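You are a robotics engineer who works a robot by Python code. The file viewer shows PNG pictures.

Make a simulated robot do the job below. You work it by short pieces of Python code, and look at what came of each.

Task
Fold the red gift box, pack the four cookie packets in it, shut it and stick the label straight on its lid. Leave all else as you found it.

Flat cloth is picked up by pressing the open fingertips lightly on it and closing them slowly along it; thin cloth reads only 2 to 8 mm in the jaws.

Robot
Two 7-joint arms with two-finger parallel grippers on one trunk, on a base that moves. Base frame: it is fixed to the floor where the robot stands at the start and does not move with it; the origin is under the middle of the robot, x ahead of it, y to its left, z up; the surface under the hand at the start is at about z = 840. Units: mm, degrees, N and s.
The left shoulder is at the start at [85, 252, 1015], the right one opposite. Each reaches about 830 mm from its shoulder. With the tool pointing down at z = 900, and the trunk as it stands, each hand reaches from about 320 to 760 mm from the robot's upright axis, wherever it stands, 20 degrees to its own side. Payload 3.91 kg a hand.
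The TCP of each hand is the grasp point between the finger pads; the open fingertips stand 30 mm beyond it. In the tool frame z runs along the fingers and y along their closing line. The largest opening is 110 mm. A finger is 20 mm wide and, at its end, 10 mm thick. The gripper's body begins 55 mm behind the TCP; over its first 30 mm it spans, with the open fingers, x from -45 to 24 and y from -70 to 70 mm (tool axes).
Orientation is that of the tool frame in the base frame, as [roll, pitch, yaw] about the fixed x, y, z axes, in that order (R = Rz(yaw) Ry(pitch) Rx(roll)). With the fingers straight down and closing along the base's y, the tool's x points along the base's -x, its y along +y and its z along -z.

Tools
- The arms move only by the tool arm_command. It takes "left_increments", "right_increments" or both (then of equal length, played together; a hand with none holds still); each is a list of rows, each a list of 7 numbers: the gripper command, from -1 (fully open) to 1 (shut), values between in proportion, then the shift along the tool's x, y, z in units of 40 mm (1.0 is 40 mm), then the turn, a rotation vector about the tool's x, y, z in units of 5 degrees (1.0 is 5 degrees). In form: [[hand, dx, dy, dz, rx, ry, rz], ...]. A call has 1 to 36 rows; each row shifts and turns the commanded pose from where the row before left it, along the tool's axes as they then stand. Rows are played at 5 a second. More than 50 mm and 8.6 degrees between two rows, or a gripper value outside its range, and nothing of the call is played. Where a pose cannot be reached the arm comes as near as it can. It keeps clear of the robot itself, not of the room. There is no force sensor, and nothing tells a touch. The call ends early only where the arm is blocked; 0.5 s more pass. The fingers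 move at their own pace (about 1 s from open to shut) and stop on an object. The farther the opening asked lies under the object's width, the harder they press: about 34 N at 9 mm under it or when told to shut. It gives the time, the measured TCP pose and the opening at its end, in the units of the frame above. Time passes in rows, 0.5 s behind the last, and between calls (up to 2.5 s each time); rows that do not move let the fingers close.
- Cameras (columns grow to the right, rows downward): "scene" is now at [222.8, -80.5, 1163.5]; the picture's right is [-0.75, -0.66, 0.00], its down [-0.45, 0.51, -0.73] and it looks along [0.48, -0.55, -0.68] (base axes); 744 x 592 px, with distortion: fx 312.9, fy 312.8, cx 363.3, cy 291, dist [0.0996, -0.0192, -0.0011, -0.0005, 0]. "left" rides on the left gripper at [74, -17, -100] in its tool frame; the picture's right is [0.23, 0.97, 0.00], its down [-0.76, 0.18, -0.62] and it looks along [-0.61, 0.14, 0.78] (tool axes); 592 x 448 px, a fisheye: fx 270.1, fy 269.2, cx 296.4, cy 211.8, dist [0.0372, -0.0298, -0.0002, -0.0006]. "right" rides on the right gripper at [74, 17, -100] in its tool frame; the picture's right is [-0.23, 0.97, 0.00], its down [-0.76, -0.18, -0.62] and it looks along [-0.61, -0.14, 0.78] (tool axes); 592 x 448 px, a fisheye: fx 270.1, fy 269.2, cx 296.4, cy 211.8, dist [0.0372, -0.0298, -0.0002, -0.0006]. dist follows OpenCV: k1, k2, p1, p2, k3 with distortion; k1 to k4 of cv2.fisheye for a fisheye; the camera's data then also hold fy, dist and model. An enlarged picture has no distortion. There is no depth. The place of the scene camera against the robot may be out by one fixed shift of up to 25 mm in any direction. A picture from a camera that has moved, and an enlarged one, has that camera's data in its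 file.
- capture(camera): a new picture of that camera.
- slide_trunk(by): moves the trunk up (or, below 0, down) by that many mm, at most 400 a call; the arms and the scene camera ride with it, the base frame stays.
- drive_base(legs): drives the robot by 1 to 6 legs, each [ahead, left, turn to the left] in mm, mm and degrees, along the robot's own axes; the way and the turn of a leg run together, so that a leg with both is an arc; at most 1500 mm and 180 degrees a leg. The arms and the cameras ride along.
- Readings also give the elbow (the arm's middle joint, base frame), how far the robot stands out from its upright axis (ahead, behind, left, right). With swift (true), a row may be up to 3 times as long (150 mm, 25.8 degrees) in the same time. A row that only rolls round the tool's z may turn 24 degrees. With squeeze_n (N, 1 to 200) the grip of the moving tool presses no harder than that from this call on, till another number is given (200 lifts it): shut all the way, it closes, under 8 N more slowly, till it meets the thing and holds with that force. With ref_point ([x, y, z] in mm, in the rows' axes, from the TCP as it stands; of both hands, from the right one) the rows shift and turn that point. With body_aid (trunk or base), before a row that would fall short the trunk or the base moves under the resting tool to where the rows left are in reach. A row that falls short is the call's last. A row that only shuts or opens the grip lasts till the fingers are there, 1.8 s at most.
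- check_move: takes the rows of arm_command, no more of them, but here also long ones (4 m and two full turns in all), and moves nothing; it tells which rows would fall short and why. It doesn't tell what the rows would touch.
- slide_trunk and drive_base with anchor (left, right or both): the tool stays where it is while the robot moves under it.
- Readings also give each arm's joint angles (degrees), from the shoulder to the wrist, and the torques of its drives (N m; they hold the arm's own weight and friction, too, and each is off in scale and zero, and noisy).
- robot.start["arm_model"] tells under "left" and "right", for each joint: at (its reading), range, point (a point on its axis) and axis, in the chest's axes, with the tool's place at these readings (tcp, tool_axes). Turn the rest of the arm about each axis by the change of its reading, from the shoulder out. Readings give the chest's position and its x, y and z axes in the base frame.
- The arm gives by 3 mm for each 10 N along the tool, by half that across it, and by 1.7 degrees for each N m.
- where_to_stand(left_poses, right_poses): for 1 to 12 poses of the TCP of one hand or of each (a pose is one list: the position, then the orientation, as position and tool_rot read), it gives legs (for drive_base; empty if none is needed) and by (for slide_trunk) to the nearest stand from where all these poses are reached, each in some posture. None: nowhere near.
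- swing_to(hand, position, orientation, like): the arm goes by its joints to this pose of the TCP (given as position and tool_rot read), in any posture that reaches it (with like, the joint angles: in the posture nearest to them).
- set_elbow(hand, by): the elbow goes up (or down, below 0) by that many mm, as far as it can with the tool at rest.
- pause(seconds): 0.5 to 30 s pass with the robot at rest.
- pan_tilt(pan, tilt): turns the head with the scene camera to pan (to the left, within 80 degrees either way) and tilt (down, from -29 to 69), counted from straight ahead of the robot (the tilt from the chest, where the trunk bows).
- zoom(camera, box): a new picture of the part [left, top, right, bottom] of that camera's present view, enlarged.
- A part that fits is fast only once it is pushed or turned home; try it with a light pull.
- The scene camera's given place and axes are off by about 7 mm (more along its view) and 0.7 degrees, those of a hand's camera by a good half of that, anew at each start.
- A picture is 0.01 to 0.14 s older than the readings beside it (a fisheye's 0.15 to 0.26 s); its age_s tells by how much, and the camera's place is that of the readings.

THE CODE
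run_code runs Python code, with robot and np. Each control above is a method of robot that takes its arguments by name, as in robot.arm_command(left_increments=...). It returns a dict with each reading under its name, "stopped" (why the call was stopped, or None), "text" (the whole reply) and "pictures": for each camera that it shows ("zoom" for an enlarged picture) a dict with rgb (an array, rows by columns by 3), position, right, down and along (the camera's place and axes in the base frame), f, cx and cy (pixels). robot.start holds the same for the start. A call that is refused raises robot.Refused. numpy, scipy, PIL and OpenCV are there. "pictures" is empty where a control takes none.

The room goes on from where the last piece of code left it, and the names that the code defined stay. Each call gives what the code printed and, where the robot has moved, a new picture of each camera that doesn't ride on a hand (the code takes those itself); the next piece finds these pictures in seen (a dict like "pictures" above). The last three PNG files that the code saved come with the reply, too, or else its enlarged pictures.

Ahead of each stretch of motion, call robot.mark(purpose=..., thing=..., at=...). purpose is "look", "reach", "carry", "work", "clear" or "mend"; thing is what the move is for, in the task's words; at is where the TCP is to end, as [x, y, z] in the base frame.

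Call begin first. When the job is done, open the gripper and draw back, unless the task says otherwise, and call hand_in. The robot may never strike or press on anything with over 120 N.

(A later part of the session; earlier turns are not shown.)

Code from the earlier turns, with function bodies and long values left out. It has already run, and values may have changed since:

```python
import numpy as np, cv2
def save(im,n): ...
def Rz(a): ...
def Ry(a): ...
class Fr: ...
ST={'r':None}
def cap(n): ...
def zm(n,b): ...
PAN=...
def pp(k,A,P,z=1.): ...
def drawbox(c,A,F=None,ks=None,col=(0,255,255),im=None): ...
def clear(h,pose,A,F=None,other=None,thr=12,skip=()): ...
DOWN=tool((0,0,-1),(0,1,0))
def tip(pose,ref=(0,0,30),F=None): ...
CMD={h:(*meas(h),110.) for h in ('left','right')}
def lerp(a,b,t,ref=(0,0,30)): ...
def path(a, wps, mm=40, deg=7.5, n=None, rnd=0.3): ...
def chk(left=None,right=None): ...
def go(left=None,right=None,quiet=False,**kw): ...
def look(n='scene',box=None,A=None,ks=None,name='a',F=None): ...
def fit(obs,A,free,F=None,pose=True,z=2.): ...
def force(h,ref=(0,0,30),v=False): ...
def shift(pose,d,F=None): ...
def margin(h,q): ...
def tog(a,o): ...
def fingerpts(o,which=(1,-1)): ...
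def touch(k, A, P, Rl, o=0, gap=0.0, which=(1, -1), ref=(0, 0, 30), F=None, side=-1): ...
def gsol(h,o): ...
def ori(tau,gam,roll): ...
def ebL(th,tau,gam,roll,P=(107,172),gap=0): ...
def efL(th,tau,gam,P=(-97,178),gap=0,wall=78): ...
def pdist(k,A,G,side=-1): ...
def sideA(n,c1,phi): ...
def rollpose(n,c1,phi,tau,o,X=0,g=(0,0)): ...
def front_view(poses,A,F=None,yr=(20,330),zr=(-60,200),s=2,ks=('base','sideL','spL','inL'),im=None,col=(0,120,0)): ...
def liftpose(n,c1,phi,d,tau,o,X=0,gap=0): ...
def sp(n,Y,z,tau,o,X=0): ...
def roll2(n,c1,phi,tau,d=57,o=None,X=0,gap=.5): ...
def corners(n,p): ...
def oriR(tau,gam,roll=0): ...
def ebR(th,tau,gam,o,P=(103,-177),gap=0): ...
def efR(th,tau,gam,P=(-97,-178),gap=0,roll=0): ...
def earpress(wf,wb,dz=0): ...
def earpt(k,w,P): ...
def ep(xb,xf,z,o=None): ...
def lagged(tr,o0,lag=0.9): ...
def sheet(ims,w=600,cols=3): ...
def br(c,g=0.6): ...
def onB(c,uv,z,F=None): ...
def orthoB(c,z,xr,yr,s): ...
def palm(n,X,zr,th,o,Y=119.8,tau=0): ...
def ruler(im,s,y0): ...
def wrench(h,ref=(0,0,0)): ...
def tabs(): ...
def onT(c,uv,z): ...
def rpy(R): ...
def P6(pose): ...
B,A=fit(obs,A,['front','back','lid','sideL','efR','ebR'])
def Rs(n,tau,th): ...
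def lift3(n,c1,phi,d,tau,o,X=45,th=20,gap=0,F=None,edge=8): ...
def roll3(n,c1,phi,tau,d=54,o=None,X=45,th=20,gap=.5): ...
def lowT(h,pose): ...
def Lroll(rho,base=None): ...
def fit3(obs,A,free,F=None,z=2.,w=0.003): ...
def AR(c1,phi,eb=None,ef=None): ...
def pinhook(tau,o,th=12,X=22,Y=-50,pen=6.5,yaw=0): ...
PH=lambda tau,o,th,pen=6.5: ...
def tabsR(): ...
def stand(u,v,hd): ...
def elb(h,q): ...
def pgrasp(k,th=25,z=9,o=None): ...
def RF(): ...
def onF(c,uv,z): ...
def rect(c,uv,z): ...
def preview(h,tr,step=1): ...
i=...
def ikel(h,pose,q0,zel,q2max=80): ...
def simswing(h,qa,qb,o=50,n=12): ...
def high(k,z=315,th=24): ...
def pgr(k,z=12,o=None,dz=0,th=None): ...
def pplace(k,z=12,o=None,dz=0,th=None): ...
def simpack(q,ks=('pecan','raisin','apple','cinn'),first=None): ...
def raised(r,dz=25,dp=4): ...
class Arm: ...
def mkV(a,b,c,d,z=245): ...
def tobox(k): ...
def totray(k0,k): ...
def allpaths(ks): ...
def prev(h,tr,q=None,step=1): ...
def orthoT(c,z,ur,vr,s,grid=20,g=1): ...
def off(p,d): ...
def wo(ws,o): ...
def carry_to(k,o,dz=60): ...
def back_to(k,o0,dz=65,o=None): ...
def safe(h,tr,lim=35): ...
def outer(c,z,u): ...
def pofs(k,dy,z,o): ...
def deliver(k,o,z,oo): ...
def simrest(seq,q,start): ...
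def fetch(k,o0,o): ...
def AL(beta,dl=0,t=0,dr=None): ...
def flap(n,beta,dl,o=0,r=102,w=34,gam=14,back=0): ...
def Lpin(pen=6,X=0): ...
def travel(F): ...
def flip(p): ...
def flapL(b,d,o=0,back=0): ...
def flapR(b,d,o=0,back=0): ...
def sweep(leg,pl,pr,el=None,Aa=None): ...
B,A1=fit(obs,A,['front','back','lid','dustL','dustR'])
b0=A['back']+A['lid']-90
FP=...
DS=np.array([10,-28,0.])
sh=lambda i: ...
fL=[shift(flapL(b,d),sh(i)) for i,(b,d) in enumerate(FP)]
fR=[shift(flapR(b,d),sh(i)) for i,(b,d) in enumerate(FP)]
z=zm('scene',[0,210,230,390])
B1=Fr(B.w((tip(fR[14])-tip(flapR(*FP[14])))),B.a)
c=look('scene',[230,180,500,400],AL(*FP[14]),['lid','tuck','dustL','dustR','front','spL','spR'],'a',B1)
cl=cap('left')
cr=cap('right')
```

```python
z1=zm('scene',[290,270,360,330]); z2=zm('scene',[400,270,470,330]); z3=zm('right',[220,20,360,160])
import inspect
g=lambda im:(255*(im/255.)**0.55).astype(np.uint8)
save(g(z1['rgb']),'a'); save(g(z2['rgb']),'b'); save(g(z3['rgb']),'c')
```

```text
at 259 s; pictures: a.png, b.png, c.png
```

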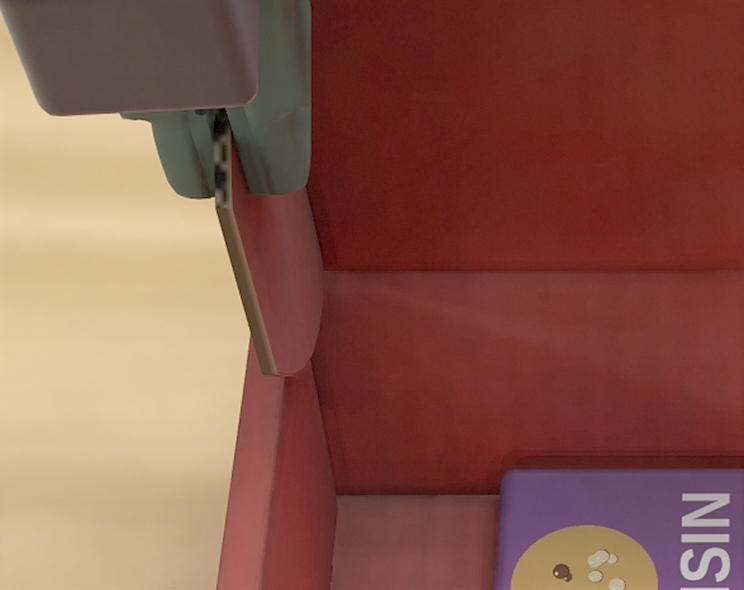

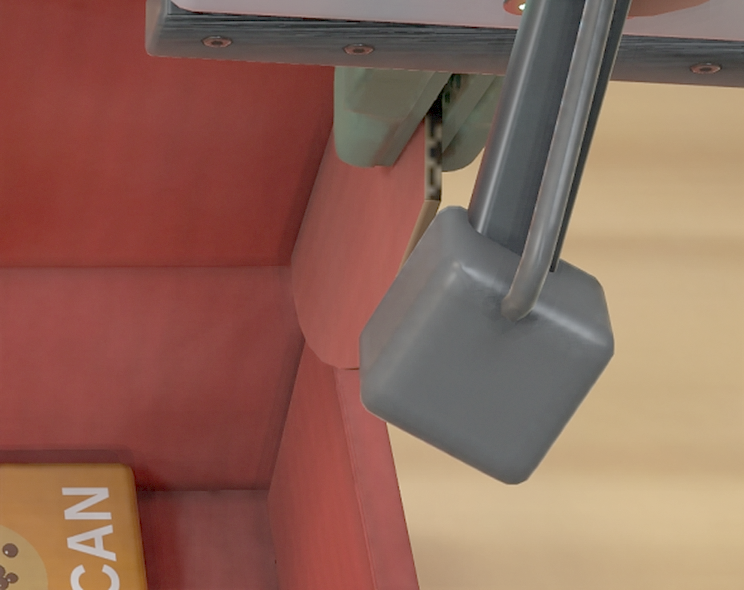

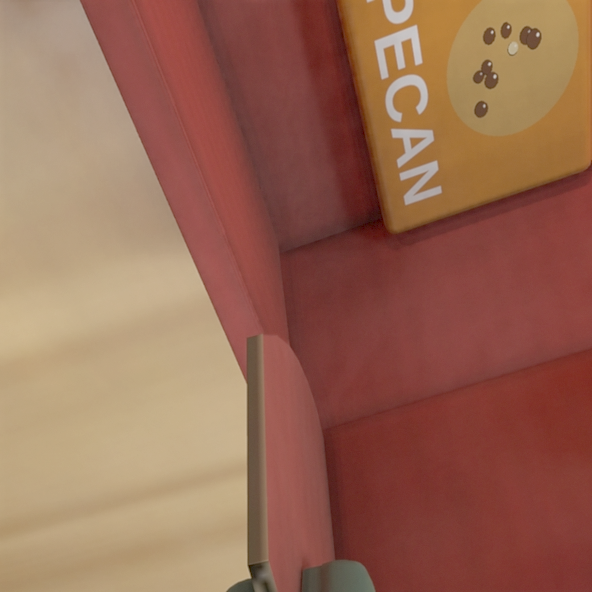

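```python
robot.mark(purpose='work',thing='lid of the gift box',at=fR[-1][0].tolist())
go(fL[15:],fR[15:])
for h in ('left','right'): print(h,wrench(h)[:2])
Bold=B; B=Fr(B.w(DS),B.a)
c=look('scene',[230,180,500,400],AL(*FP[-1]),['lid','tuck','dustL','dustR','front','spL','spR'],'a')
cl=cap('left'); save(cl['rgb'],'b'); cr=cap('right'); save(br(cr),'c')
```

```text
left tip [ -6.39  81.6  128.09] err [-1.24 -0.36  1.  ] rot err 0.7 open 2.2 q [97.0, 25.0, -117.0, 122.0, -150.0, 81.0, 116.0] elbow [-175.  391.  411.]
right tip [   1.14 -140.05  132.45] err [-0.73 -2.09  4.52] rot err 0.5 open 2.0 q [57.0, 38.0, -81.0, 126.0, -0.0, -88.0, 86.0] elbow [-263. -414.  245.]
left (array([ 0.44,  6.45, -5.56]), array([-0.58, -0.29, -0.86]))
right (array([-2.93,  1.89,  0.87]), array([-0.52, -0.27, -1.15]))
at 261 s; pictures: scene, a.png, b.png, c.png
```

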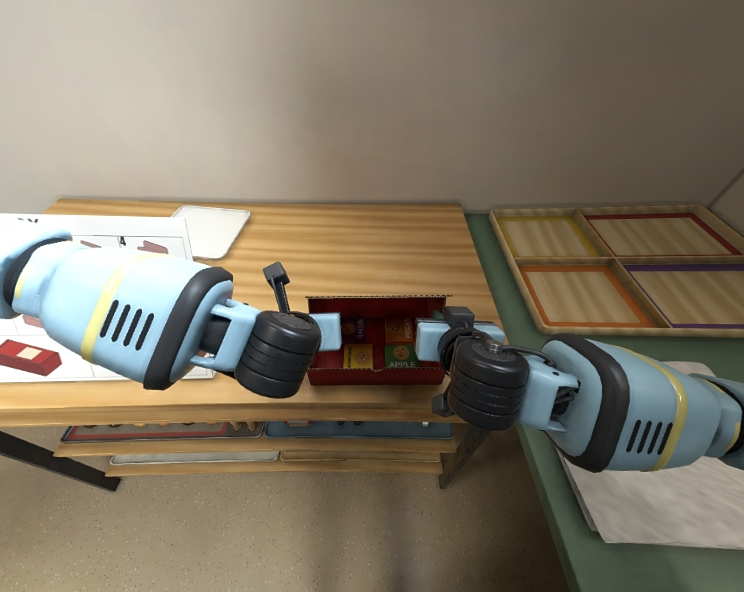

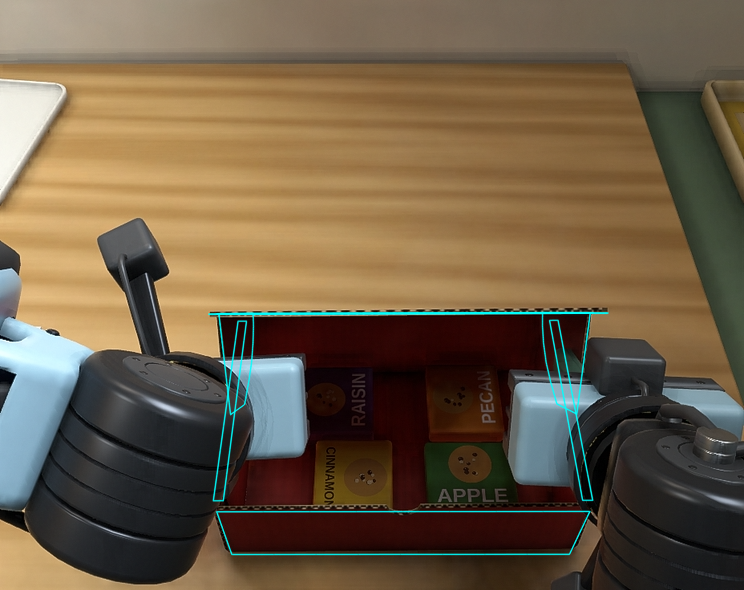

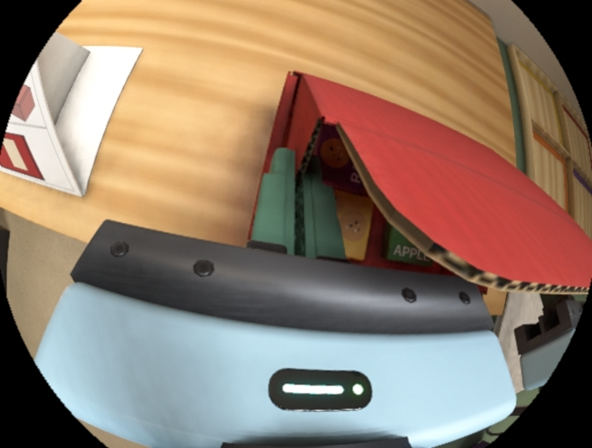

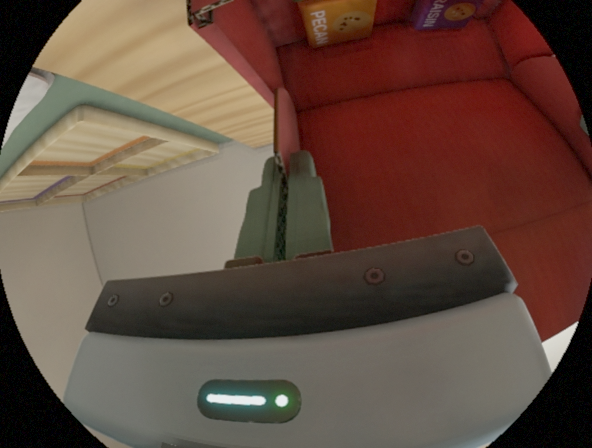

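```python
z1=zm('right',[200,30,360,190]); z2=zm('right',[470,0,592,140]); z3=zm('scene',[290,280,470,400])
save(br(z1,0.5),'a'); save(br(z2,0.5),'b'); save(br(z3,0.5),'c')
```

```text
at 261 s; pictures: a.png, b.png, c.png
```

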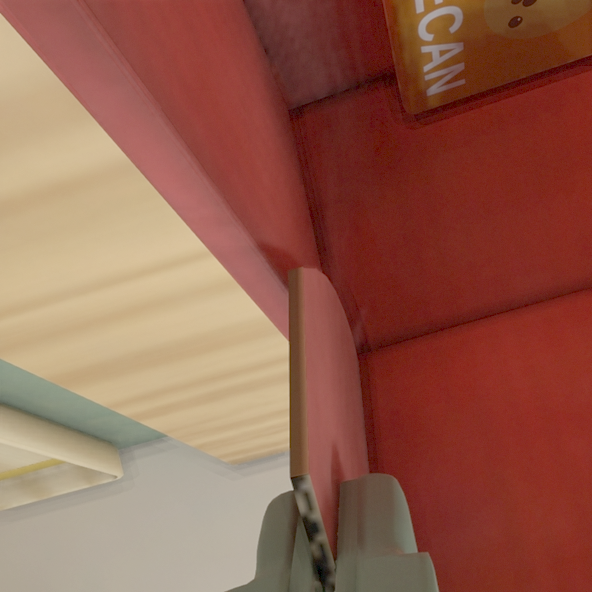

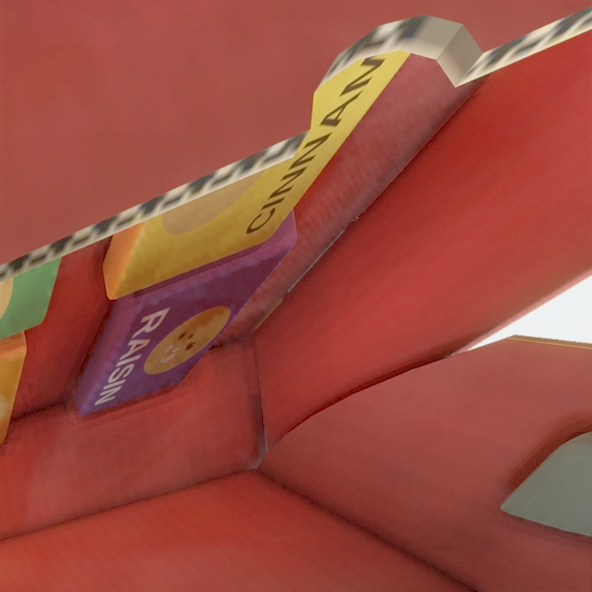

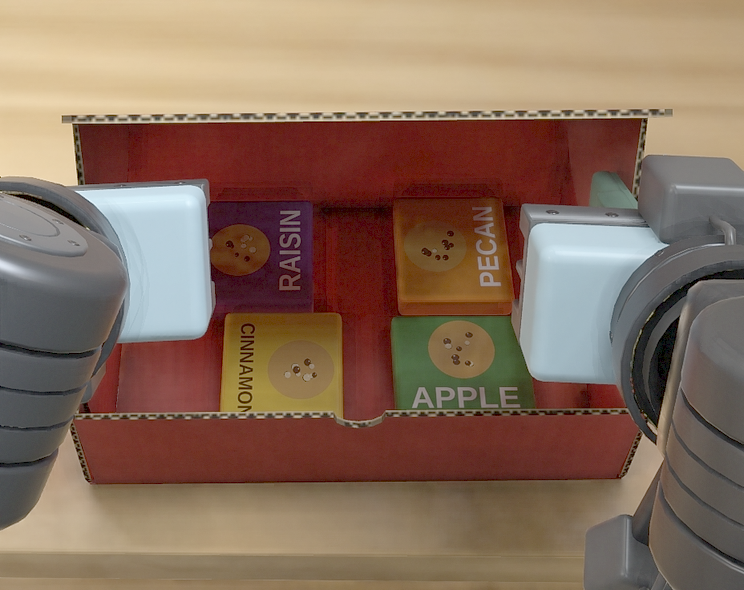

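```python
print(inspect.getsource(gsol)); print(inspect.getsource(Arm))
for k in ['sideL','spL','inL']: print(k,pp(k,A,PAN[k][0]).round(1).tolist())
Lp=Lpin(6,0); G=B.l(fingerpts(2)@Lp[1].T+Lp[0]); i=np.argsort(G[:,2])[:12]; print(G[i].round(1)); print(B.R.T@Lp[1])
print(B.R.T@CMD['left'][1], B.R.T@CMD['right'][1])
for b in (41,47,53,58,70,90): print(b,clear('left',Lp,AL(b,87),thr=15))
print(tip(CMD['left']),tip(flapL(41,93)))
```

```text
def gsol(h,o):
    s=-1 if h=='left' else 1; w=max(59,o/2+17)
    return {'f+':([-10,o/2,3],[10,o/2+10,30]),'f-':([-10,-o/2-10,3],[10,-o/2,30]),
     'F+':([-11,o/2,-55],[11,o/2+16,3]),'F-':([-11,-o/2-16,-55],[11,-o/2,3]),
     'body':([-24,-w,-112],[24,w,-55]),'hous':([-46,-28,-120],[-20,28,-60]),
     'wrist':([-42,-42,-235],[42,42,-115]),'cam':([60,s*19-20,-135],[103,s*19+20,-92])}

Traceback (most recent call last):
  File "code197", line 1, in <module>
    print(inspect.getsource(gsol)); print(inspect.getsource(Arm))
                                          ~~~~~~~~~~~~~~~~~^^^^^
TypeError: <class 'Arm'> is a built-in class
at 261 s; pictures: none, as the robot has not moved
```

```python
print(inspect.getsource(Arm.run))
for k in ['sideL','spL','inL']: print(k,pp(k,A,PAN[k][0]).round(1).tolist())
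Lp=Lpin(6,0); G=B.l(fingerpts(2)@Lp[1].T+Lp[0]); i=np.argsort(G[:,2])[:12]; print(G[i].round(1)); print(B.R.T@Lp[1])
print(B.R.T@CMD['left'][1], B.R.T@CMD['right'][1])
for b in (41,47,53,58,70,90): print(b,clear('left',Lp,AL(b,87),thr=15))
print(tip(CMD['left']),tip(flapL(41,93)))
```

```text
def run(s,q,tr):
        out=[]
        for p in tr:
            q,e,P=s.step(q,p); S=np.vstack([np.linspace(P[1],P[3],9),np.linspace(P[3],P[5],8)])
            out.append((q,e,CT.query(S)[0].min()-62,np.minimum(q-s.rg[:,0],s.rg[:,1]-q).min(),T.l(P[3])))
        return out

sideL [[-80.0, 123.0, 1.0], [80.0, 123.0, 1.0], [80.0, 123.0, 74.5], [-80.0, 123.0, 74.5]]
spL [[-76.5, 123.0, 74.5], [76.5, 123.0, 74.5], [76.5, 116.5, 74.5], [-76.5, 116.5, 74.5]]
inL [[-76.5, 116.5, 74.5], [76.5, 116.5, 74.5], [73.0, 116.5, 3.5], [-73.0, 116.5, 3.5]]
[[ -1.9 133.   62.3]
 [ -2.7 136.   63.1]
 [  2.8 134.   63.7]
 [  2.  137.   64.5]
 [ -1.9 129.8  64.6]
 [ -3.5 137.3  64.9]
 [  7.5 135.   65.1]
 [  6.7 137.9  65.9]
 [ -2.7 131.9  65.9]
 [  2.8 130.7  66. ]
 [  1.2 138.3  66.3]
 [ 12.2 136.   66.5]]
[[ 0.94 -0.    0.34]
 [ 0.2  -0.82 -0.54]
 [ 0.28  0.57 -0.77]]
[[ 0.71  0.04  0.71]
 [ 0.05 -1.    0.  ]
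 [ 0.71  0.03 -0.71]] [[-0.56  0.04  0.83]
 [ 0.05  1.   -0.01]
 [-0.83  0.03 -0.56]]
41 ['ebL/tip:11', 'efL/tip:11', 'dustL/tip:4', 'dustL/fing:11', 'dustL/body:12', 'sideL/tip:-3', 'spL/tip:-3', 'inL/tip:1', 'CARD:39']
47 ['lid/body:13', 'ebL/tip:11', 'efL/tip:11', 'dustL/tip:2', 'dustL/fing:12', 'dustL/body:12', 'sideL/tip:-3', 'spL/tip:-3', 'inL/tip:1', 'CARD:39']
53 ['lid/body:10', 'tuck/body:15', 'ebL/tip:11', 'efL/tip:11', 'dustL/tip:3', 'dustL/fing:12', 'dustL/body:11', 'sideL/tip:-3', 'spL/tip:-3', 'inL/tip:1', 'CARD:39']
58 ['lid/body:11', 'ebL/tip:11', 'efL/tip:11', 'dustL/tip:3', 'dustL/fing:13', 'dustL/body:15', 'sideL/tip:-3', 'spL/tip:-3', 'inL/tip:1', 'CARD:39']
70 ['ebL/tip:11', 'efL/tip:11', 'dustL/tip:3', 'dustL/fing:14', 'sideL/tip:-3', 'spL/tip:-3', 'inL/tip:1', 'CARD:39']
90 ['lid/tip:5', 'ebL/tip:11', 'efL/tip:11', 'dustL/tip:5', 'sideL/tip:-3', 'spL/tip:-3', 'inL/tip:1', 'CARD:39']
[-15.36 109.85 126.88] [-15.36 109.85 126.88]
at 261 s; pictures: none, as the robot has not moved
```

```python
L0=tog(flapL(41,93),20)
W1=flapL(41,92,20,back=42)
Lp=shift(Lpin(6,0),(0,0.5,0))
W2=lerp(W1,Lp,0.45); W2=tog(shift(W2,np.array([-32,158,135])-tip(W2)),8)
W3=shift(Lp,(-3,10,24))
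tl=[L0]+path(L0,[W1,W2,W3],mm=25,deg=7)
n=len(tl); print(n)
bs=[41]*(n-4)+[44,49,54,58]
tr=[flapR(b,93 if b==41 else 92) for b in bs]
for a,b,r_ in zip(tl,bs,tr): print(b,tip(a).round(),round(a[2]),clear('left',a,AL(b,88),thr=12),'|',clear('right',r_,AL(b,92),thr=8,skip=('dustR',)))
prev('left',tl+[Lp]); prev('right',tr[-5:]); chk(tl,tr)
```

```text
9
41 [-15. 110. 127.] 20 ['dustL/tip:5', 'dustL/fing:6'] | []
41 [-32. 110. 143.] 20 ['dustL/tip:6'] | []
41 [-42. 119. 152.] 18 ['dustL/tip:8'] | []
41 [-38. 135. 145.] 14 ['dustL/tip:7'] | []
41 [-33. 150. 138.] 10 [] | []
44 [-26. 154. 128.] 7 [] | []
49 [-16. 149. 117.] 5 [] | []
54 [ -6. 144. 106.] 4 [] | []
58 [  5. 138.  94.] 2 ['CARD:34'] | []
[-35. 113. 127.] [97, 25, -117, 122, -150, 81, 116] e 0 armclr 199 elb [-175.  392.  408.] card 169 []
[-52. 113. 143.] [99, 26, -116, 126, -148, 84, 116] e 0 armclr 211 elb [-175.  395.  417.] card 182 []
[-62. 122. 152.] [100, 30, -115, 130, -147, 81, 116] e 0 armclr 221 elb [-185.  416.  424.] card 178 []
[-58. 138. 145.] [100, 37, -116, 130, -146, 71, 113] e 0 armclr 215 elb [-205.  453.  423.] card 153 []
[-54. 153. 138.] [100, 43, -116, 129, -144, 61, 109] e 0 armclr 199 elb [-227.  483.  421.] card 127 []
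[-46. 157. 128.] [99, 47, -116, 125, -140, 51, 104] e 0 armclr 173 elb [-239.  497.  418.] card 100 []
[-36. 153. 117.] [99, 47, -117, 120, -134, 41, 100] e 0 armclr 144 elb [-241.  499.  415.] card 75 []
[-26. 147. 106.] [98, 47, -118, 115, -126, 32, 94] e 0 armclr 114 elb [-239.  497.  414.] card 56 []
[-16. 142.  94.] [100, 44, -122, 108, -112, 22, 83] e 0 armclr 83 elb [-231.  488.  418.] card 34 ['CARD:34']
[-13. 132.  70.] [96, 42, -121, 105, -116, 21, 86] e 0 armclr 74 elb [-223.  477.  400.] card 39 ['ebL/tip:11', 'efL/tip:11', 'sideL/tip:-3', 'spL/tip:-3', 'inL/tip:1', 'CARD:39']
[ -26. -107.  128.] [57, 37, -81, 126, 0, -88, 86] e 0 armclr 415 elb [-262. -409.  244.] card 371 []
[ -29. -107.  123.] [56, 38, -83, 126, -6, -87, 87] e 0 armclr 416 elb [-267. -412.  239.] card 372 []
[ -33. -107.  114.] [53, 38, -86, 125, -15, -86, 90] e 0 armclr 416 elb [-276. -412.  230.] card 371 []
[ -36. -107.  105.] [51, 38, -89, 123, -24, -85, 93] e 0 armclr 414 elb [-284. -411.  220.] card 370 []
[ -38. -107.   98.] [49, 37, -90, 120, -30, -85, 96] e 0 armclr 412 elb [-290. -409.  213.] card 369 ['sideR/tip:14', 'spR/tip:14', 'inR/tip:14']
9 rows: every row is in reach
at 261 s; pictures: scene
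```

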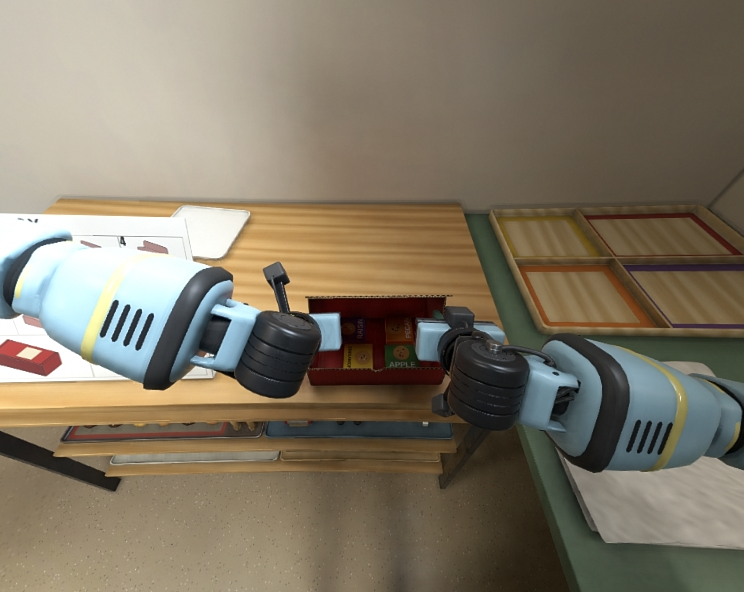

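```python
W3=shift(Lp,(-3,7,18))
tl=path(L0,[W1,W2,W3],mm=25,deg=7); n=len(tl)
tl=lagged(tl,20)
bs=[41]*(n-3)+[44,49,54,58]
tr=[flapR(b,93 if b==41 else 92) for b in bs]
robot.mark(purpose='clear',thing='left dust flap',at=W1[0].tolist())
go([L0],[CMD['right']],quiet=True)
robot.mark(purpose='work',thing='lid of the gift box',at=tr[-1][0].tolist())
go(tl,tr)
for h in ('left','right'): print(h,wrench(h)[:2])
c=look('scene',[250,250,490,440],AL(58,90),['lid','tuck','dustL','dustR','front','spL','spR'],'a')
cl=look('left',[150,20,450,260],AL(58,90),['lid','tuck','dustL','front','spL','sideL'],'b'); cr=cap('right'); save(br(cr),'c')
```

```text
left tip [  5.1  135.66  91.58] err [0.48 0.58 3.2 ] rot err 0.4 open 0.1 q [99.0, 44.0, -123.0, 108.0, -114.0, 21.0, 85.0] elbow [-229.  486.  418.]
right tip [ -20.45 -111.89  100.42] err [-0.53 -1.1   2.19] rot err 0.2 open 2.0 q [50.0, 38.0, -91.0, 121.0, -30.0, -85.0, 96.0] elbow [-287. -405.  215.]
left (array([-0.06,  5.9 , -1.49]), array([-1.15,  0.31, -1.02]))
right (array([-3.51,  5.22,  1.71]), array([-0.17,  0.31, -0.86]))
at 264 s; pictures: scene, a.png, b.png, c.png
```

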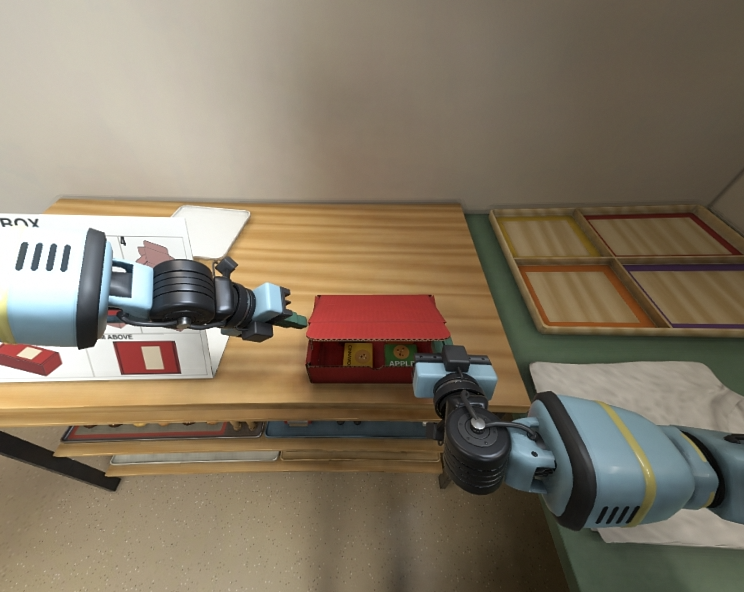

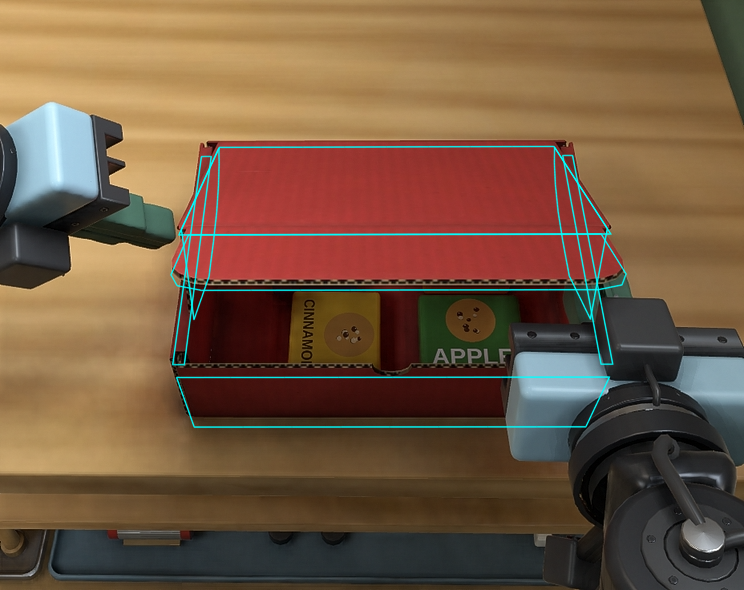

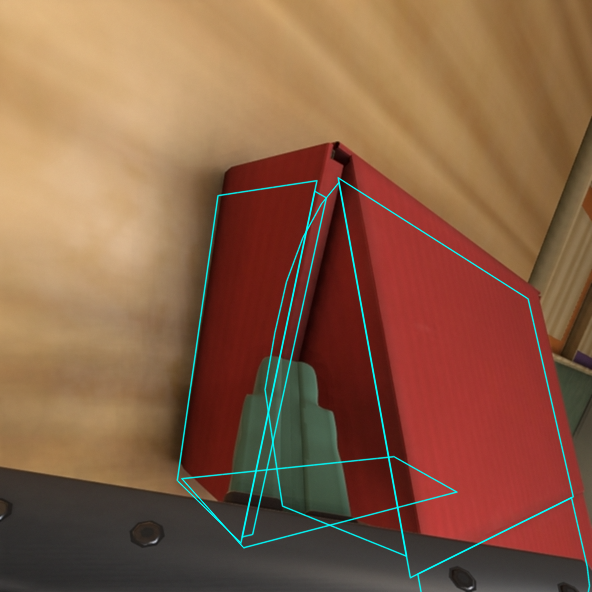

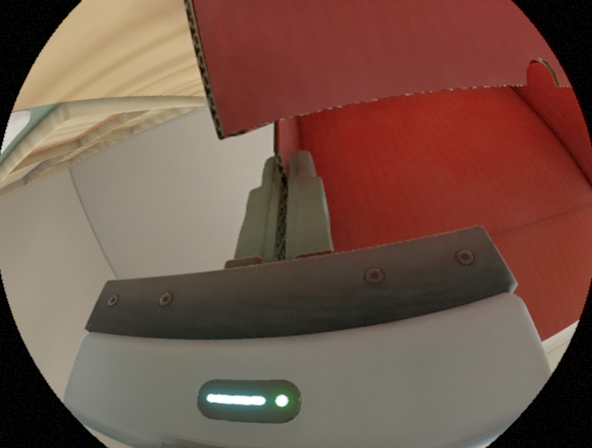

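```python
S1=zm('scene',[295,285,385,390]); S2=zm('scene',[375,285,465,390]); L1=zm('left',[220,70,340,230])
save(br(S1,0.6),'a'); save(br(S2,0.6),'b'); save(br(L1,0.6),'c'); print(S1['rgb'].shape,L1['rgb'].shape)
```

```text
(590, 744, 3) (592, 592, 3)
at 264 s; pictures: a.png, b.png, c.png
```

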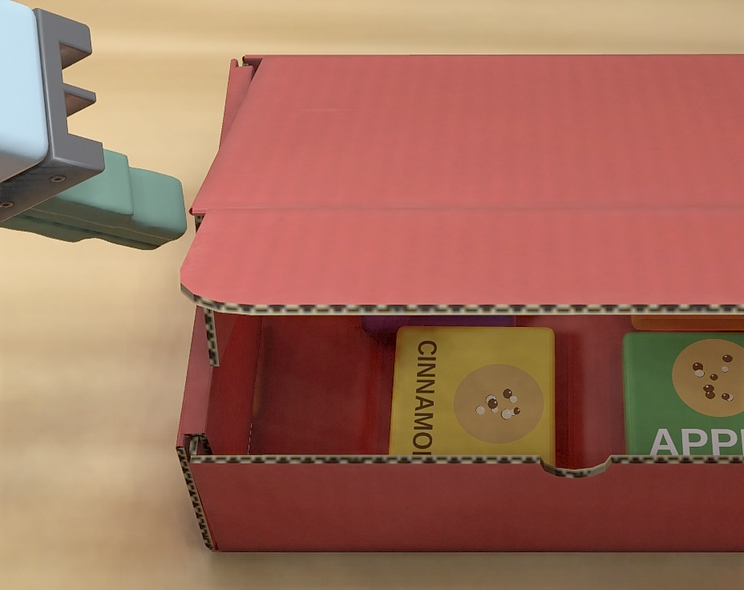

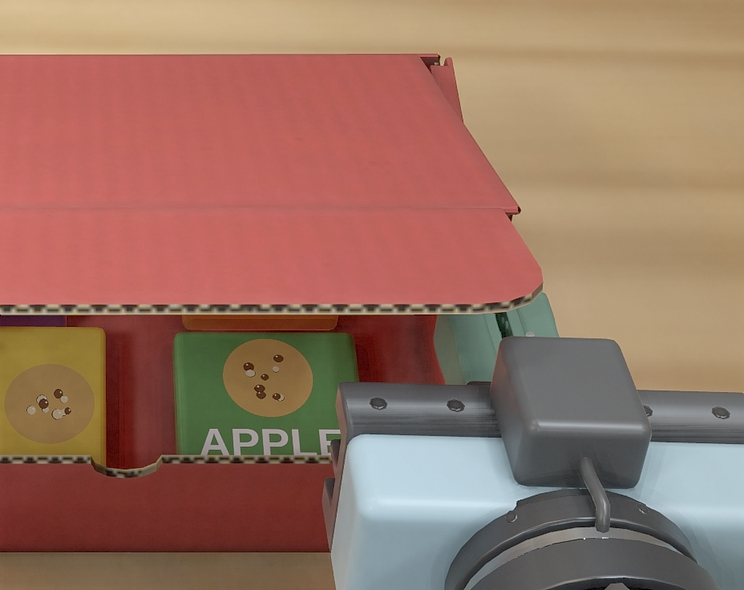

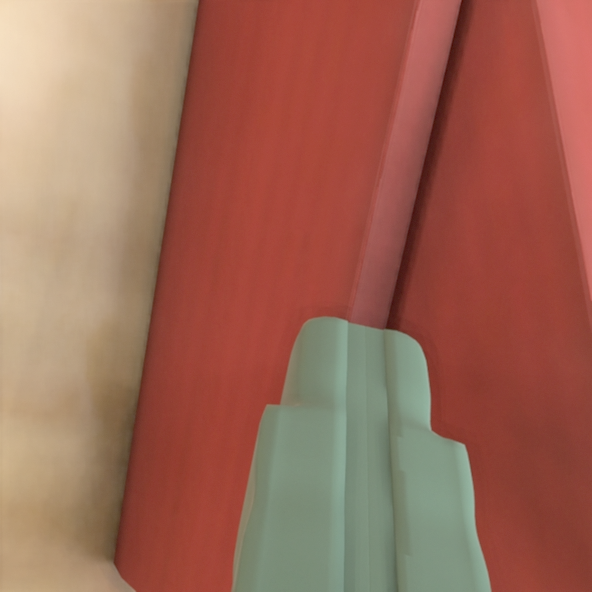

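```python
obs=[(S1,'front',(-79,120),(214,551),0),(S1,'front',(-152,120),(190,456),2),(S1,'front',(-152,120),(190,463),0),(S1,'lid',(306.5,112),(191,211),0),(S1,'back',(152,120),(243,56),0),
(S1,'tuck',((373,90),(373,-90)),(400,304),0),(S2,'tuck',((373,90),(373,-90)),(400,304),0),(S2,'back',(152,-120),(439,55),0),(S2,'lid',(306.5,-112),(520,211),0),
(S2,'front',((-79,120),(-79,-120)),(300,551),0),(S2,'front',((-152,120),(-152,-120)),(300,455),2)]
B2,A2=fit(obs,AL(58,90),['front','back','lid','tuck'])
print(B.l(B2.o),B2.a-B.a, 'beta',A2['lid']+A2['back']-90)
ks=['lid','tuck','dustL','front','spL','sideL']
save(drawbox(cl,A2,B2,ks),'a'); save(drawbox(L1,A2,B2,ks),'b'); save(drawbox(c,A2,B2,ks+['spR']),'c')
```

```text
fit: T pos [-11.52   3.9    0.  ] yaw 0.4 {'front': 85.7, 'efL': 90.0, 'efR': 90.0, 'ebR': 90.0, 'back': 88.5, 'lid': 59.7, 'tuck': -1.2, 'ebL': 90.0, 'sideL': 90.0, 'spL': 90.0, 'inL': 90.0, 'sideR': 90.0, 'spR': 90.0, 'inR': 90.0, 'dustL': 90.0, 'dustR': 90.0} rms 0.45 max 2.0
[7.43 0.34 0.  ] -0.14232773284349598 beta 58.12715923086998
at 264 s; pictures: a.png, b.png, c.png
```

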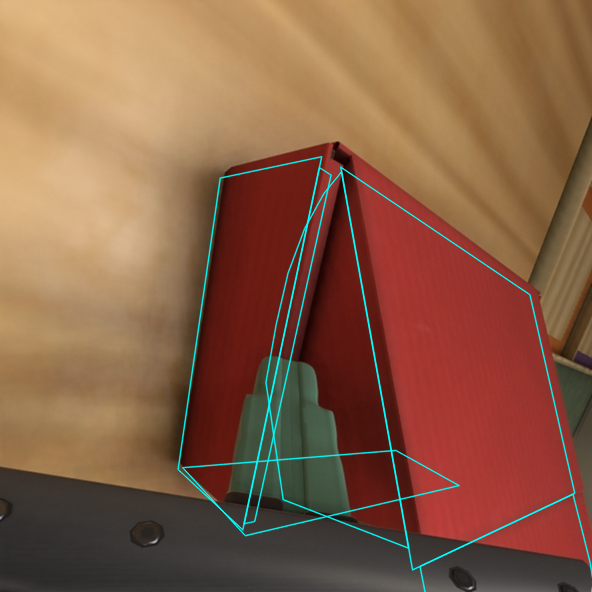

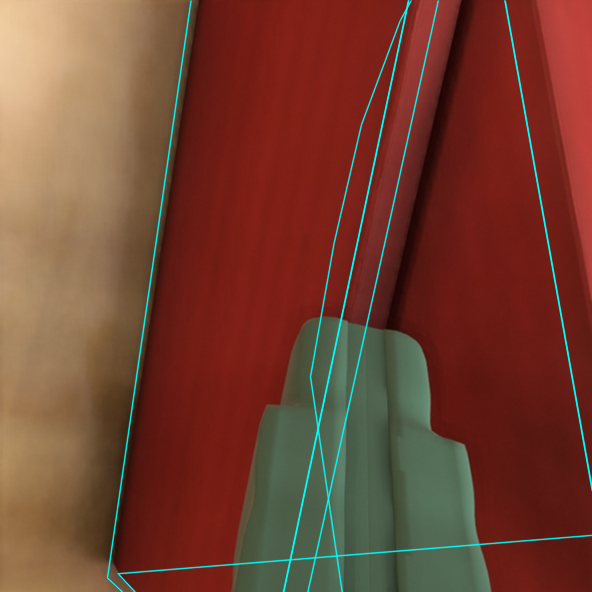

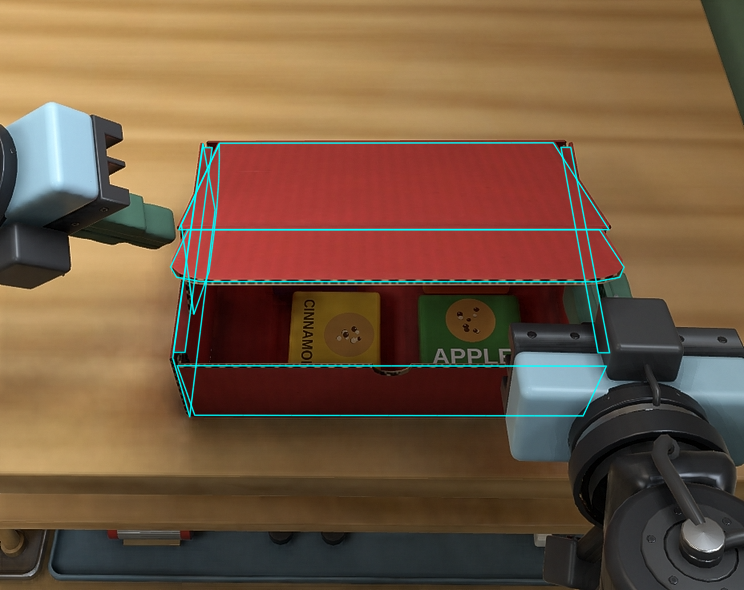

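```python
B=B2; A.update(front=A2['front'],back=A2['back'])
Lp=shift(Lpin(7,-4),(0,-1,0)); Lp=tog(Lp,0)
robot.mark(purpose='work',thing='gift box (steady it)',at=Lp[0].tolist())
go(path(CMD['left'],[shift(Lp,(0,1,9)),Lp],n=4),[CMD['right']])
for h in ('left','right'): print(h,wrench(h,(0,0,30))[:2],force(h))
c=look('scene',[250,250,490,440],AL(58,90),['lid','tuck','front','spL','spR'],'a')
cl=look('left',[150,20,450,260],AL(58,90),['lid','tuck','front','spL','sideL'],'b')
```

```text
left tip [  2.48 126.15  75.95] err [-1.25 -0.4   6.5 ] rot err 0.5 open 0.1 q [96.0, 42.0, -122.0, 105.0, -115.0, 20.0, 86.0] elbow [-223.  477.  402.]
right tip [ -27.68 -112.42  100.52] err [-0.59 -1.23  2.29] rot err 0.2 open 2.0 q [50.0, 38.0, -91.0, 121.0, -30.0, -85.0, 96.0] elbow [-287. -405.  215.]
left (array([ 5.41,  5.08, -8.73]), array([-1.59,  1.59, -2.38])) [ 1.59 -2.27 -8.51]
right (array([-3.04,  8.25,  2.23]), array([-0.33,  0.52, -1.51])) [-4.75  2.13  1.12]
at 265 s; pictures: scene, a.png, b.png
```

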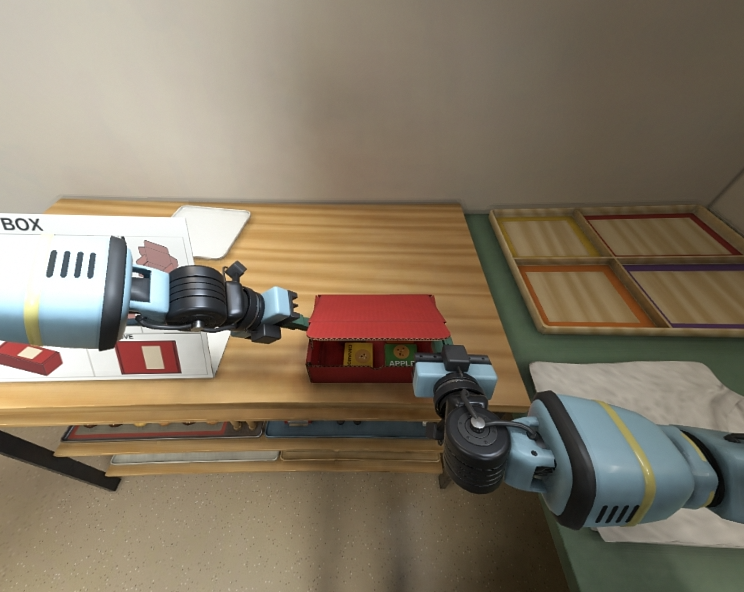

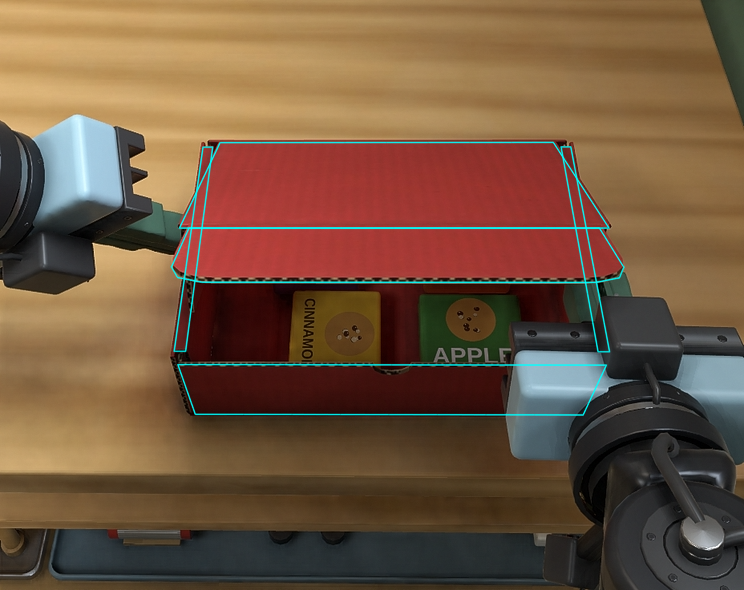

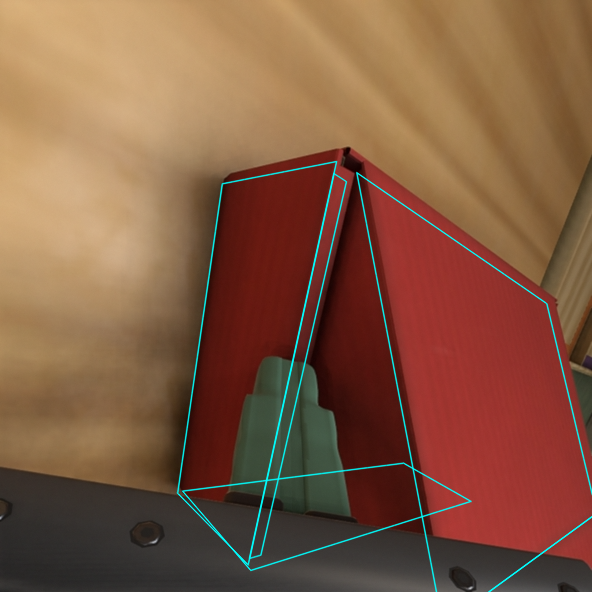

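```python
def tk(b,t,tau=45,Y=40,d0=58,gap=0,yaw=0):
    Rl=Rz(yaw)@Ry(-tau)@DOWN
    if b+t<=90+tau: return touch('tuck',AL(b,88,t),(306.5+d0,Y),Rl,0,gap,ref=(10,0,30))
    return touch('tuck',AL(b,88,t),(306.5+d0-19,Y),Rl,0,gap,ref=(-10,0,30))
R0=tog(CMD['right'],20)
Rb=(R0[0]-R0[1][:,2]*45,R0[1],20)
print(tip(Rb))
for tau in (35,45):
    hov=tk(58,0,tau,gap=14)
    Rc=lerp(Rb,hov,0.35); Rc=tog(shift(Rc,np.array([-105,-140,145])-tip(Rc)),8)
    Rd=lerp(Rb,hov,0.75); Rd=tog(shift(Rd,np.array([-112,-100,212])-tip(Rd)),0)
    t1=path(R0,[Rb,Rc,Rd,hov],mm=35,deg=7)
    t2=[tk(58,t,tau) for t in range(0,111,10)]+[tk(b,110,tau) for b in (62,66)]+[tk(70,106,tau)]
    print('tau',tau,len(t1))
    am=Arm('right',ST['r']); o=am.run(np.array(ST['r']['right_joint angles']),t1+t2)
    As=[AL(58,88)]*len(t1)+[AL(58,88,t) for t in range(0,111,10)]+[AL(62,88,110),AL(66,88,110),AL(70,88,106)]
    for a,x,A_ in zip(t1+t2,o,As): print(tip(a).round(),x[0].round().astype(int).tolist(),round(x[1]),clear('right',a,A_,other=CMD['left'],thr=10))
    chk(None,t1+t2)
```

```text
[ -70.14 -110.88  111.3 ]
tau 35 10
[ -58. -111.  108.] [48, 38, -92, 126, -33, -89, 95] 0 ['dustR/tip:9']
[ -83. -121.  123.] [48, 41, -91, 134, -27, -93, 91] 0 []
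[ -99. -134.  140.] [50, 44, -88, 141, -17, -96, 88] 0 []
[-107. -128.  165.] [53, 42, -82, 144, -3, -103, 85] 7 []
[-110. -113.  191.] [58, 36, -76, 144, 11, -110, 83] 11 ['tuck/tip:7']
[-109.  -87.  208.] [76, 32, -85, 143, 30, -110, 97] 0 []
[-103.  -56.  210.] [77, 26, -83, 137, 34, -111, 97] 0 []
[-96. -24. 208.] [77, 20, -82, 131, 37, -111, 97] 0 []
[-90.   8. 207.] [78, 14, -82, 125, 39, -111, 96] 0 []
[-83.  40. 205.] [78, 9, -81, 118, 40, -110, 95] 0 []
[-90.  40. 193.] [77, 9, -82, 119, 39, -110, 96] 0 ['tuck/tip:2']
[-95.  40. 185.] [76, 9, -84, 119, 38, -110, 97] 0 ['tuck/tip:2']
[-98.  40. 175.] [75, 9, -85, 119, 37, -109, 98] 0 ['tuck/tip:2']
[-100.   40.  165.] [74, 10, -86, 119, 36, -108, 98] 0 ['tuck/tip:2']
[-100.   40.  155.] [74, 10, -87, 119, 34, -107, 98] 0 ['tuck/tip:2']
[-97.  40. 145.] [73, 10, -88, 118, 33, -106, 98] 0 ['tuck/tip:2']
[-94.  40. 136.] [72, 10, -89, 117, 32, -105, 98] 0 ['tuck/tip:2']
[-90.  40. 127.] [72, 11, -90, 116, 32, -103, 97] 0 ['tuck/tip:1']
[-85.  40. 122.] [72, 11, -90, 115, 31, -102, 97] 0 ['tuck/tip:2']
[-80.  40. 118.] [72, 11, -90, 114, 31, -101, 96] 0 ['tuck/tip:2']
[-74.  40. 114.] [72, 11, -90, 112, 31, -100, 96] 0 ['tuck/tip:2']
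[-68.  40. 112.] [72, 11, -90, 111, 31, -99, 95] 0 ['tuck/tip:2']
[-70.  40. 102.] [71, 11, -91, 111, 30, -98, 96] 0 ['tuck/tip:2']
[-72.  40.  92.] [70, 11, -92, 110, 28, -97, 96] 0 ['tuck/tip:2']
[-76.  40.  82.] [69, 11, -93, 110, 27, -97, 97] 0 ['front/tip:3', 'tuck/tip:2']
25 rows: right hand would fall short: row 4, 5 (row 4: joint 4 at its end (1 is at the shoulder); short by 14.0 mm and 3.0 degrees; another posture of the arm reaches the last pose; with body_aid the robot looks for a place from which the rows are in reach)
tau 45 10
[ -57. -111.  107.] [48, 38, -92, 126, -33, -89, 95] 0 ['dustR/tip:8']
[ -82. -121.  123.] [48, 41, -92, 133, -29, -93, 92] 0 []
[-100. -135.  142.] [49, 44, -89, 141, -21, -96, 88] 0 []
[-107. -126.  169.] [53, 41, -85, 144, -10, -103, 85] 8 []
[-110. -110.  195.] [56, 36, -79, 144, 1, -110, 82] 17 ['tuck/tip:8']
[-108.  -84.  209.] [74, 31, -90, 144, 18, -112, 97] 0 []
[-103.  -53.  210.] [75, 25, -88, 139, 22, -114, 97] 0 []
[-96. -22. 209.] [75, 19, -86, 134, 24, -114, 97] 0 []
[-90.   9. 208.] [75, 14, -85, 128, 25, -114, 96] 0 []
[-84.  40. 207.] [75, 9, -85, 122, 27, -113, 95] 0 []
[-91.  40. 195.] [74, 8, -86, 122, 25, -113, 97] 0 ['tuck/tip:2']
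[-96.  40. 186.] [73, 8, -88, 123, 24, -113, 97] 0 ['tuck/tip:2']
[-99.  40. 176.] [73, 9, -89, 123, 23, -113, 98] 0 ['tuck/tip:2']
[-101.   40.  166.] [72, 9, -90, 122, 22, -112, 99] 0 ['tuck/tip:2']
[-101.   40.  156.] [71, 9, -91, 121, 21, -111, 99] 0 ['tuck/tip:2']
[-99.  40. 146.] [71, 9, -92, 121, 20, -109, 99] 0 ['tuck/tip:2']
[-95.  40. 137.] [70, 10, -93, 119, 19, -108, 99] 0 ['tuck/tip:2']
[-90.  40. 128.] [70, 10, -94, 118, 18, -106, 99] 0 ['tuck/tip:2']
[-84.  40. 121.] [69, 10, -94, 117, 18, -104, 99] 0 ['tuck/tip:1']
[-79.  40. 116.] [69, 10, -94, 116, 18, -103, 99] 0 ['tuck/tip:2']
[-73.  40. 113.] [69, 11, -94, 114, 17, -102, 98] 0 ['tuck/tip:2']
[-67.  40. 111.] [69, 11, -94, 113, 18, -101, 98] 0 ['tuck/tip:2']
[-69.  40. 101.] [69, 11, -95, 113, 16, -100, 98] 0 ['tuck/tip:2']
[-71.  40.  91.] [68, 11, -96, 112, 15, -99, 99] 0 ['tuck/tip:2']
[-75.  40.  81.] [67, 11, -97, 112, 14, -99, 100] 0 ['front/tip:1', 'tuck/tip:2']
25 rows: right hand would fall short: row 4, 5 (row 4: joint 4 at its end (1 is at the shoulder); short by 15.0 mm and 2.0 degrees; another posture of the arm reaches the last pose; with body_aid the robot looks for a place from which the rows are in reach)
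at 265 s; pictures: scene
```

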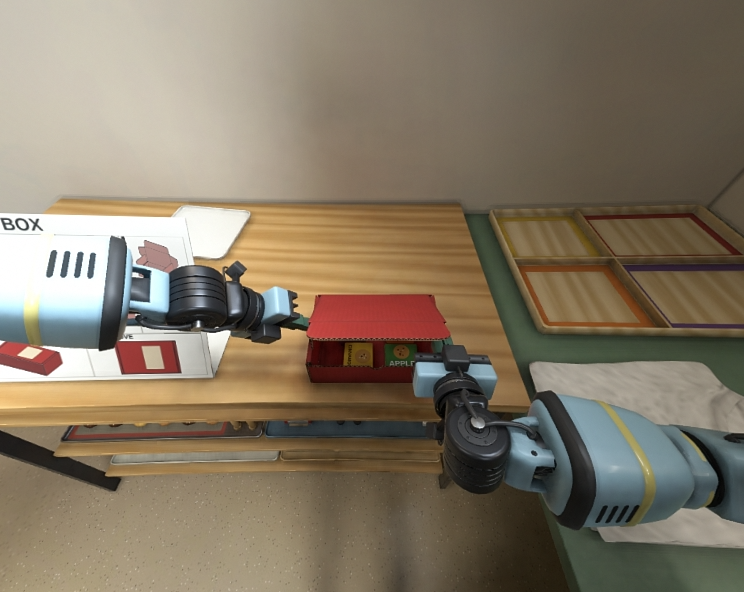

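```python
tau=40; yw=10
Rb=(R0[0]-R0[1][:,2]*44,R0[1],20)
hov=tk(58,0,tau,gap=16,yaw=yw)
def at(pose,P,o): return tog(shift(pose,np.array(P,float)-tip(pose)),o)
Rc=at(lerp(Rb,hov,0.2),[-68,-142,125],10)
Rd=at(lerp(Rb,hov,0.6),[-62,-142,208],0)
Re=at(lerp(Rb,hov,0.9),[-72,-60,212],0)
t1=lagged(path(R0,[Rb,Rc,Rd,Re,hov],mm=30,deg=7),20)
t2=[tk(58,t,tau,yaw=yw) for t in range(0,111,10)]+[tk(b,110,tau,yaw=yw) for b in (62,66)]+[tk(70,106,tau,yaw=yw)]
am=Arm('right',ST['r']); o=am.run(np.array(ST['r']['right_joint angles']),t1+t2)
As=[AL(58,88)]*len(t1)+[AL(58,88,t) for t in range(0,111,10)]+[AL(62,88,110),AL(66,88,110),AL(70,88,106)]
for a,x,A_ in zip(t1+t2,o,As): print(tip(a).round(),round(a[2]),x[0].round().astype(int).tolist(),round(x[1]),clear('right',a,A_,other=CMD['left'],thr=12),clear('right',a,AL(48,88),thr=8) if A_['tuck']==0 else '')
chk(None,t1+t2)
```

```text
[ -54. -111.  106.] 20 [48, 38, -92, 125, -32, -89, 95] 0 ['dustR/tip:7'] ['dustR/tip:7']
[ -69. -125.  117.] 20 [49, 42, -92, 131, -29, -89, 93] 0 [] []
[ -67. -141.  135.] 15 [52, 47, -89, 136, -18, -87, 89] 0 [] []
[ -65. -142.  161.] 9 [57, 48, -85, 140, -7, -89, 85] 0 [] []
[ -64. -142.  187.] 5 [61, 49, -81, 142, 6, -90, 82] 0 [] []
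[ -64. -127.  207.] 2 [66, 45, -77, 142, 18, -94, 79] 0 [] []
[-67. -99. 210.] 0 [68, 39, -76, 140, 23, -98, 79] 0 [] ['tuck/tip:-5']
[-71. -71. 211.] 0 [69, 33, -75, 137, 27, -101, 79] 0 [] ['tuck/tip:-5']
[-74. -43. 211.] 0 [70, 28, -75, 134, 29, -104, 79] 0 [] ['tuck/tip:-4']
[-77. -15. 210.] 0 [70, 22, -76, 131, 30, -105, 80] 0 [] ['tuck/tip:-4']
[-79.  13. 209.] 0 [71, 17, -77, 127, 30, -107, 81] 0 [] ['tuck/tip:-5']
[-82.  41. 208.] 0 [71, 12, -77, 123, 30, -108, 82] 0 [] ['tuck/tip:-3']
[-82.  41. 208.] 0 [71, 12, -77, 123, 30, -108, 82] 0 [] ['tuck/tip:-3']
[-91.  41. 195.] 0 [70, 12, -79, 124, 28, -108, 83] 0 ['tuck/tip:2'] []
[-96.  41. 186.] 0 [69, 12, -80, 124, 27, -107, 84] 0 ['tuck/tip:1'] 
[-99.  41. 176.] 0 [68, 13, -82, 125, 26, -107, 84] 0 ['tuck/tip:1'] 
[-100.   41.  166.] 0 [67, 13, -83, 124, 24, -106, 85] 0 ['tuck/tip:1'] 
[-100.   41.  156.] 0 [67, 13, -84, 124, 23, -105, 85] 0 ['tuck/tip:2'] 
[-98.  41. 146.] 0 [66, 14, -85, 123, 22, -103, 85] 0 ['tuck/tip:2'] 
[-95.  41. 137.] 0 [65, 14, -86, 122, 21, -102, 85] 0 ['tuck/tip:2'] 
[-90.  41. 128.] 0 [65, 14, -86, 120, 21, -100, 84] 0 ['tuck/tip:1'] 
[-85.  39. 122.] 0 [65, 15, -86, 120, 20, -98, 84] 0 ['tuck/tip:2'] 
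[-80.  39. 118.] 0 [65, 15, -87, 119, 20, -97, 84] 0 ['tuck/tip:2'] 
[-75.  39. 114.] 0 [65, 15, -87, 117, 20, -96, 83] 0 ['tuck/tip:2'] 
[-68.  39. 112.] 0 [65, 15, -87, 116, 20, -95, 83] 0 ['tuck/tip:2'] 
[-71.  39. 102.] 0 [64, 16, -87, 116, 19, -94, 83] 0 ['tuck/tip:2'] 
[-73.  39.  92.] 0 [63, 16, -88, 115, 18, -93, 84] 0 ['front/tip:12', 'tuck/tip:2'] 
[-77.  39.  82.] 0 [62, 16, -89, 115, 16, -93, 84] 0 ['front/tip:1', 'tuck/tip:2'] 
28 rows: every row is in reach
at 265 s; pictures: scene
```

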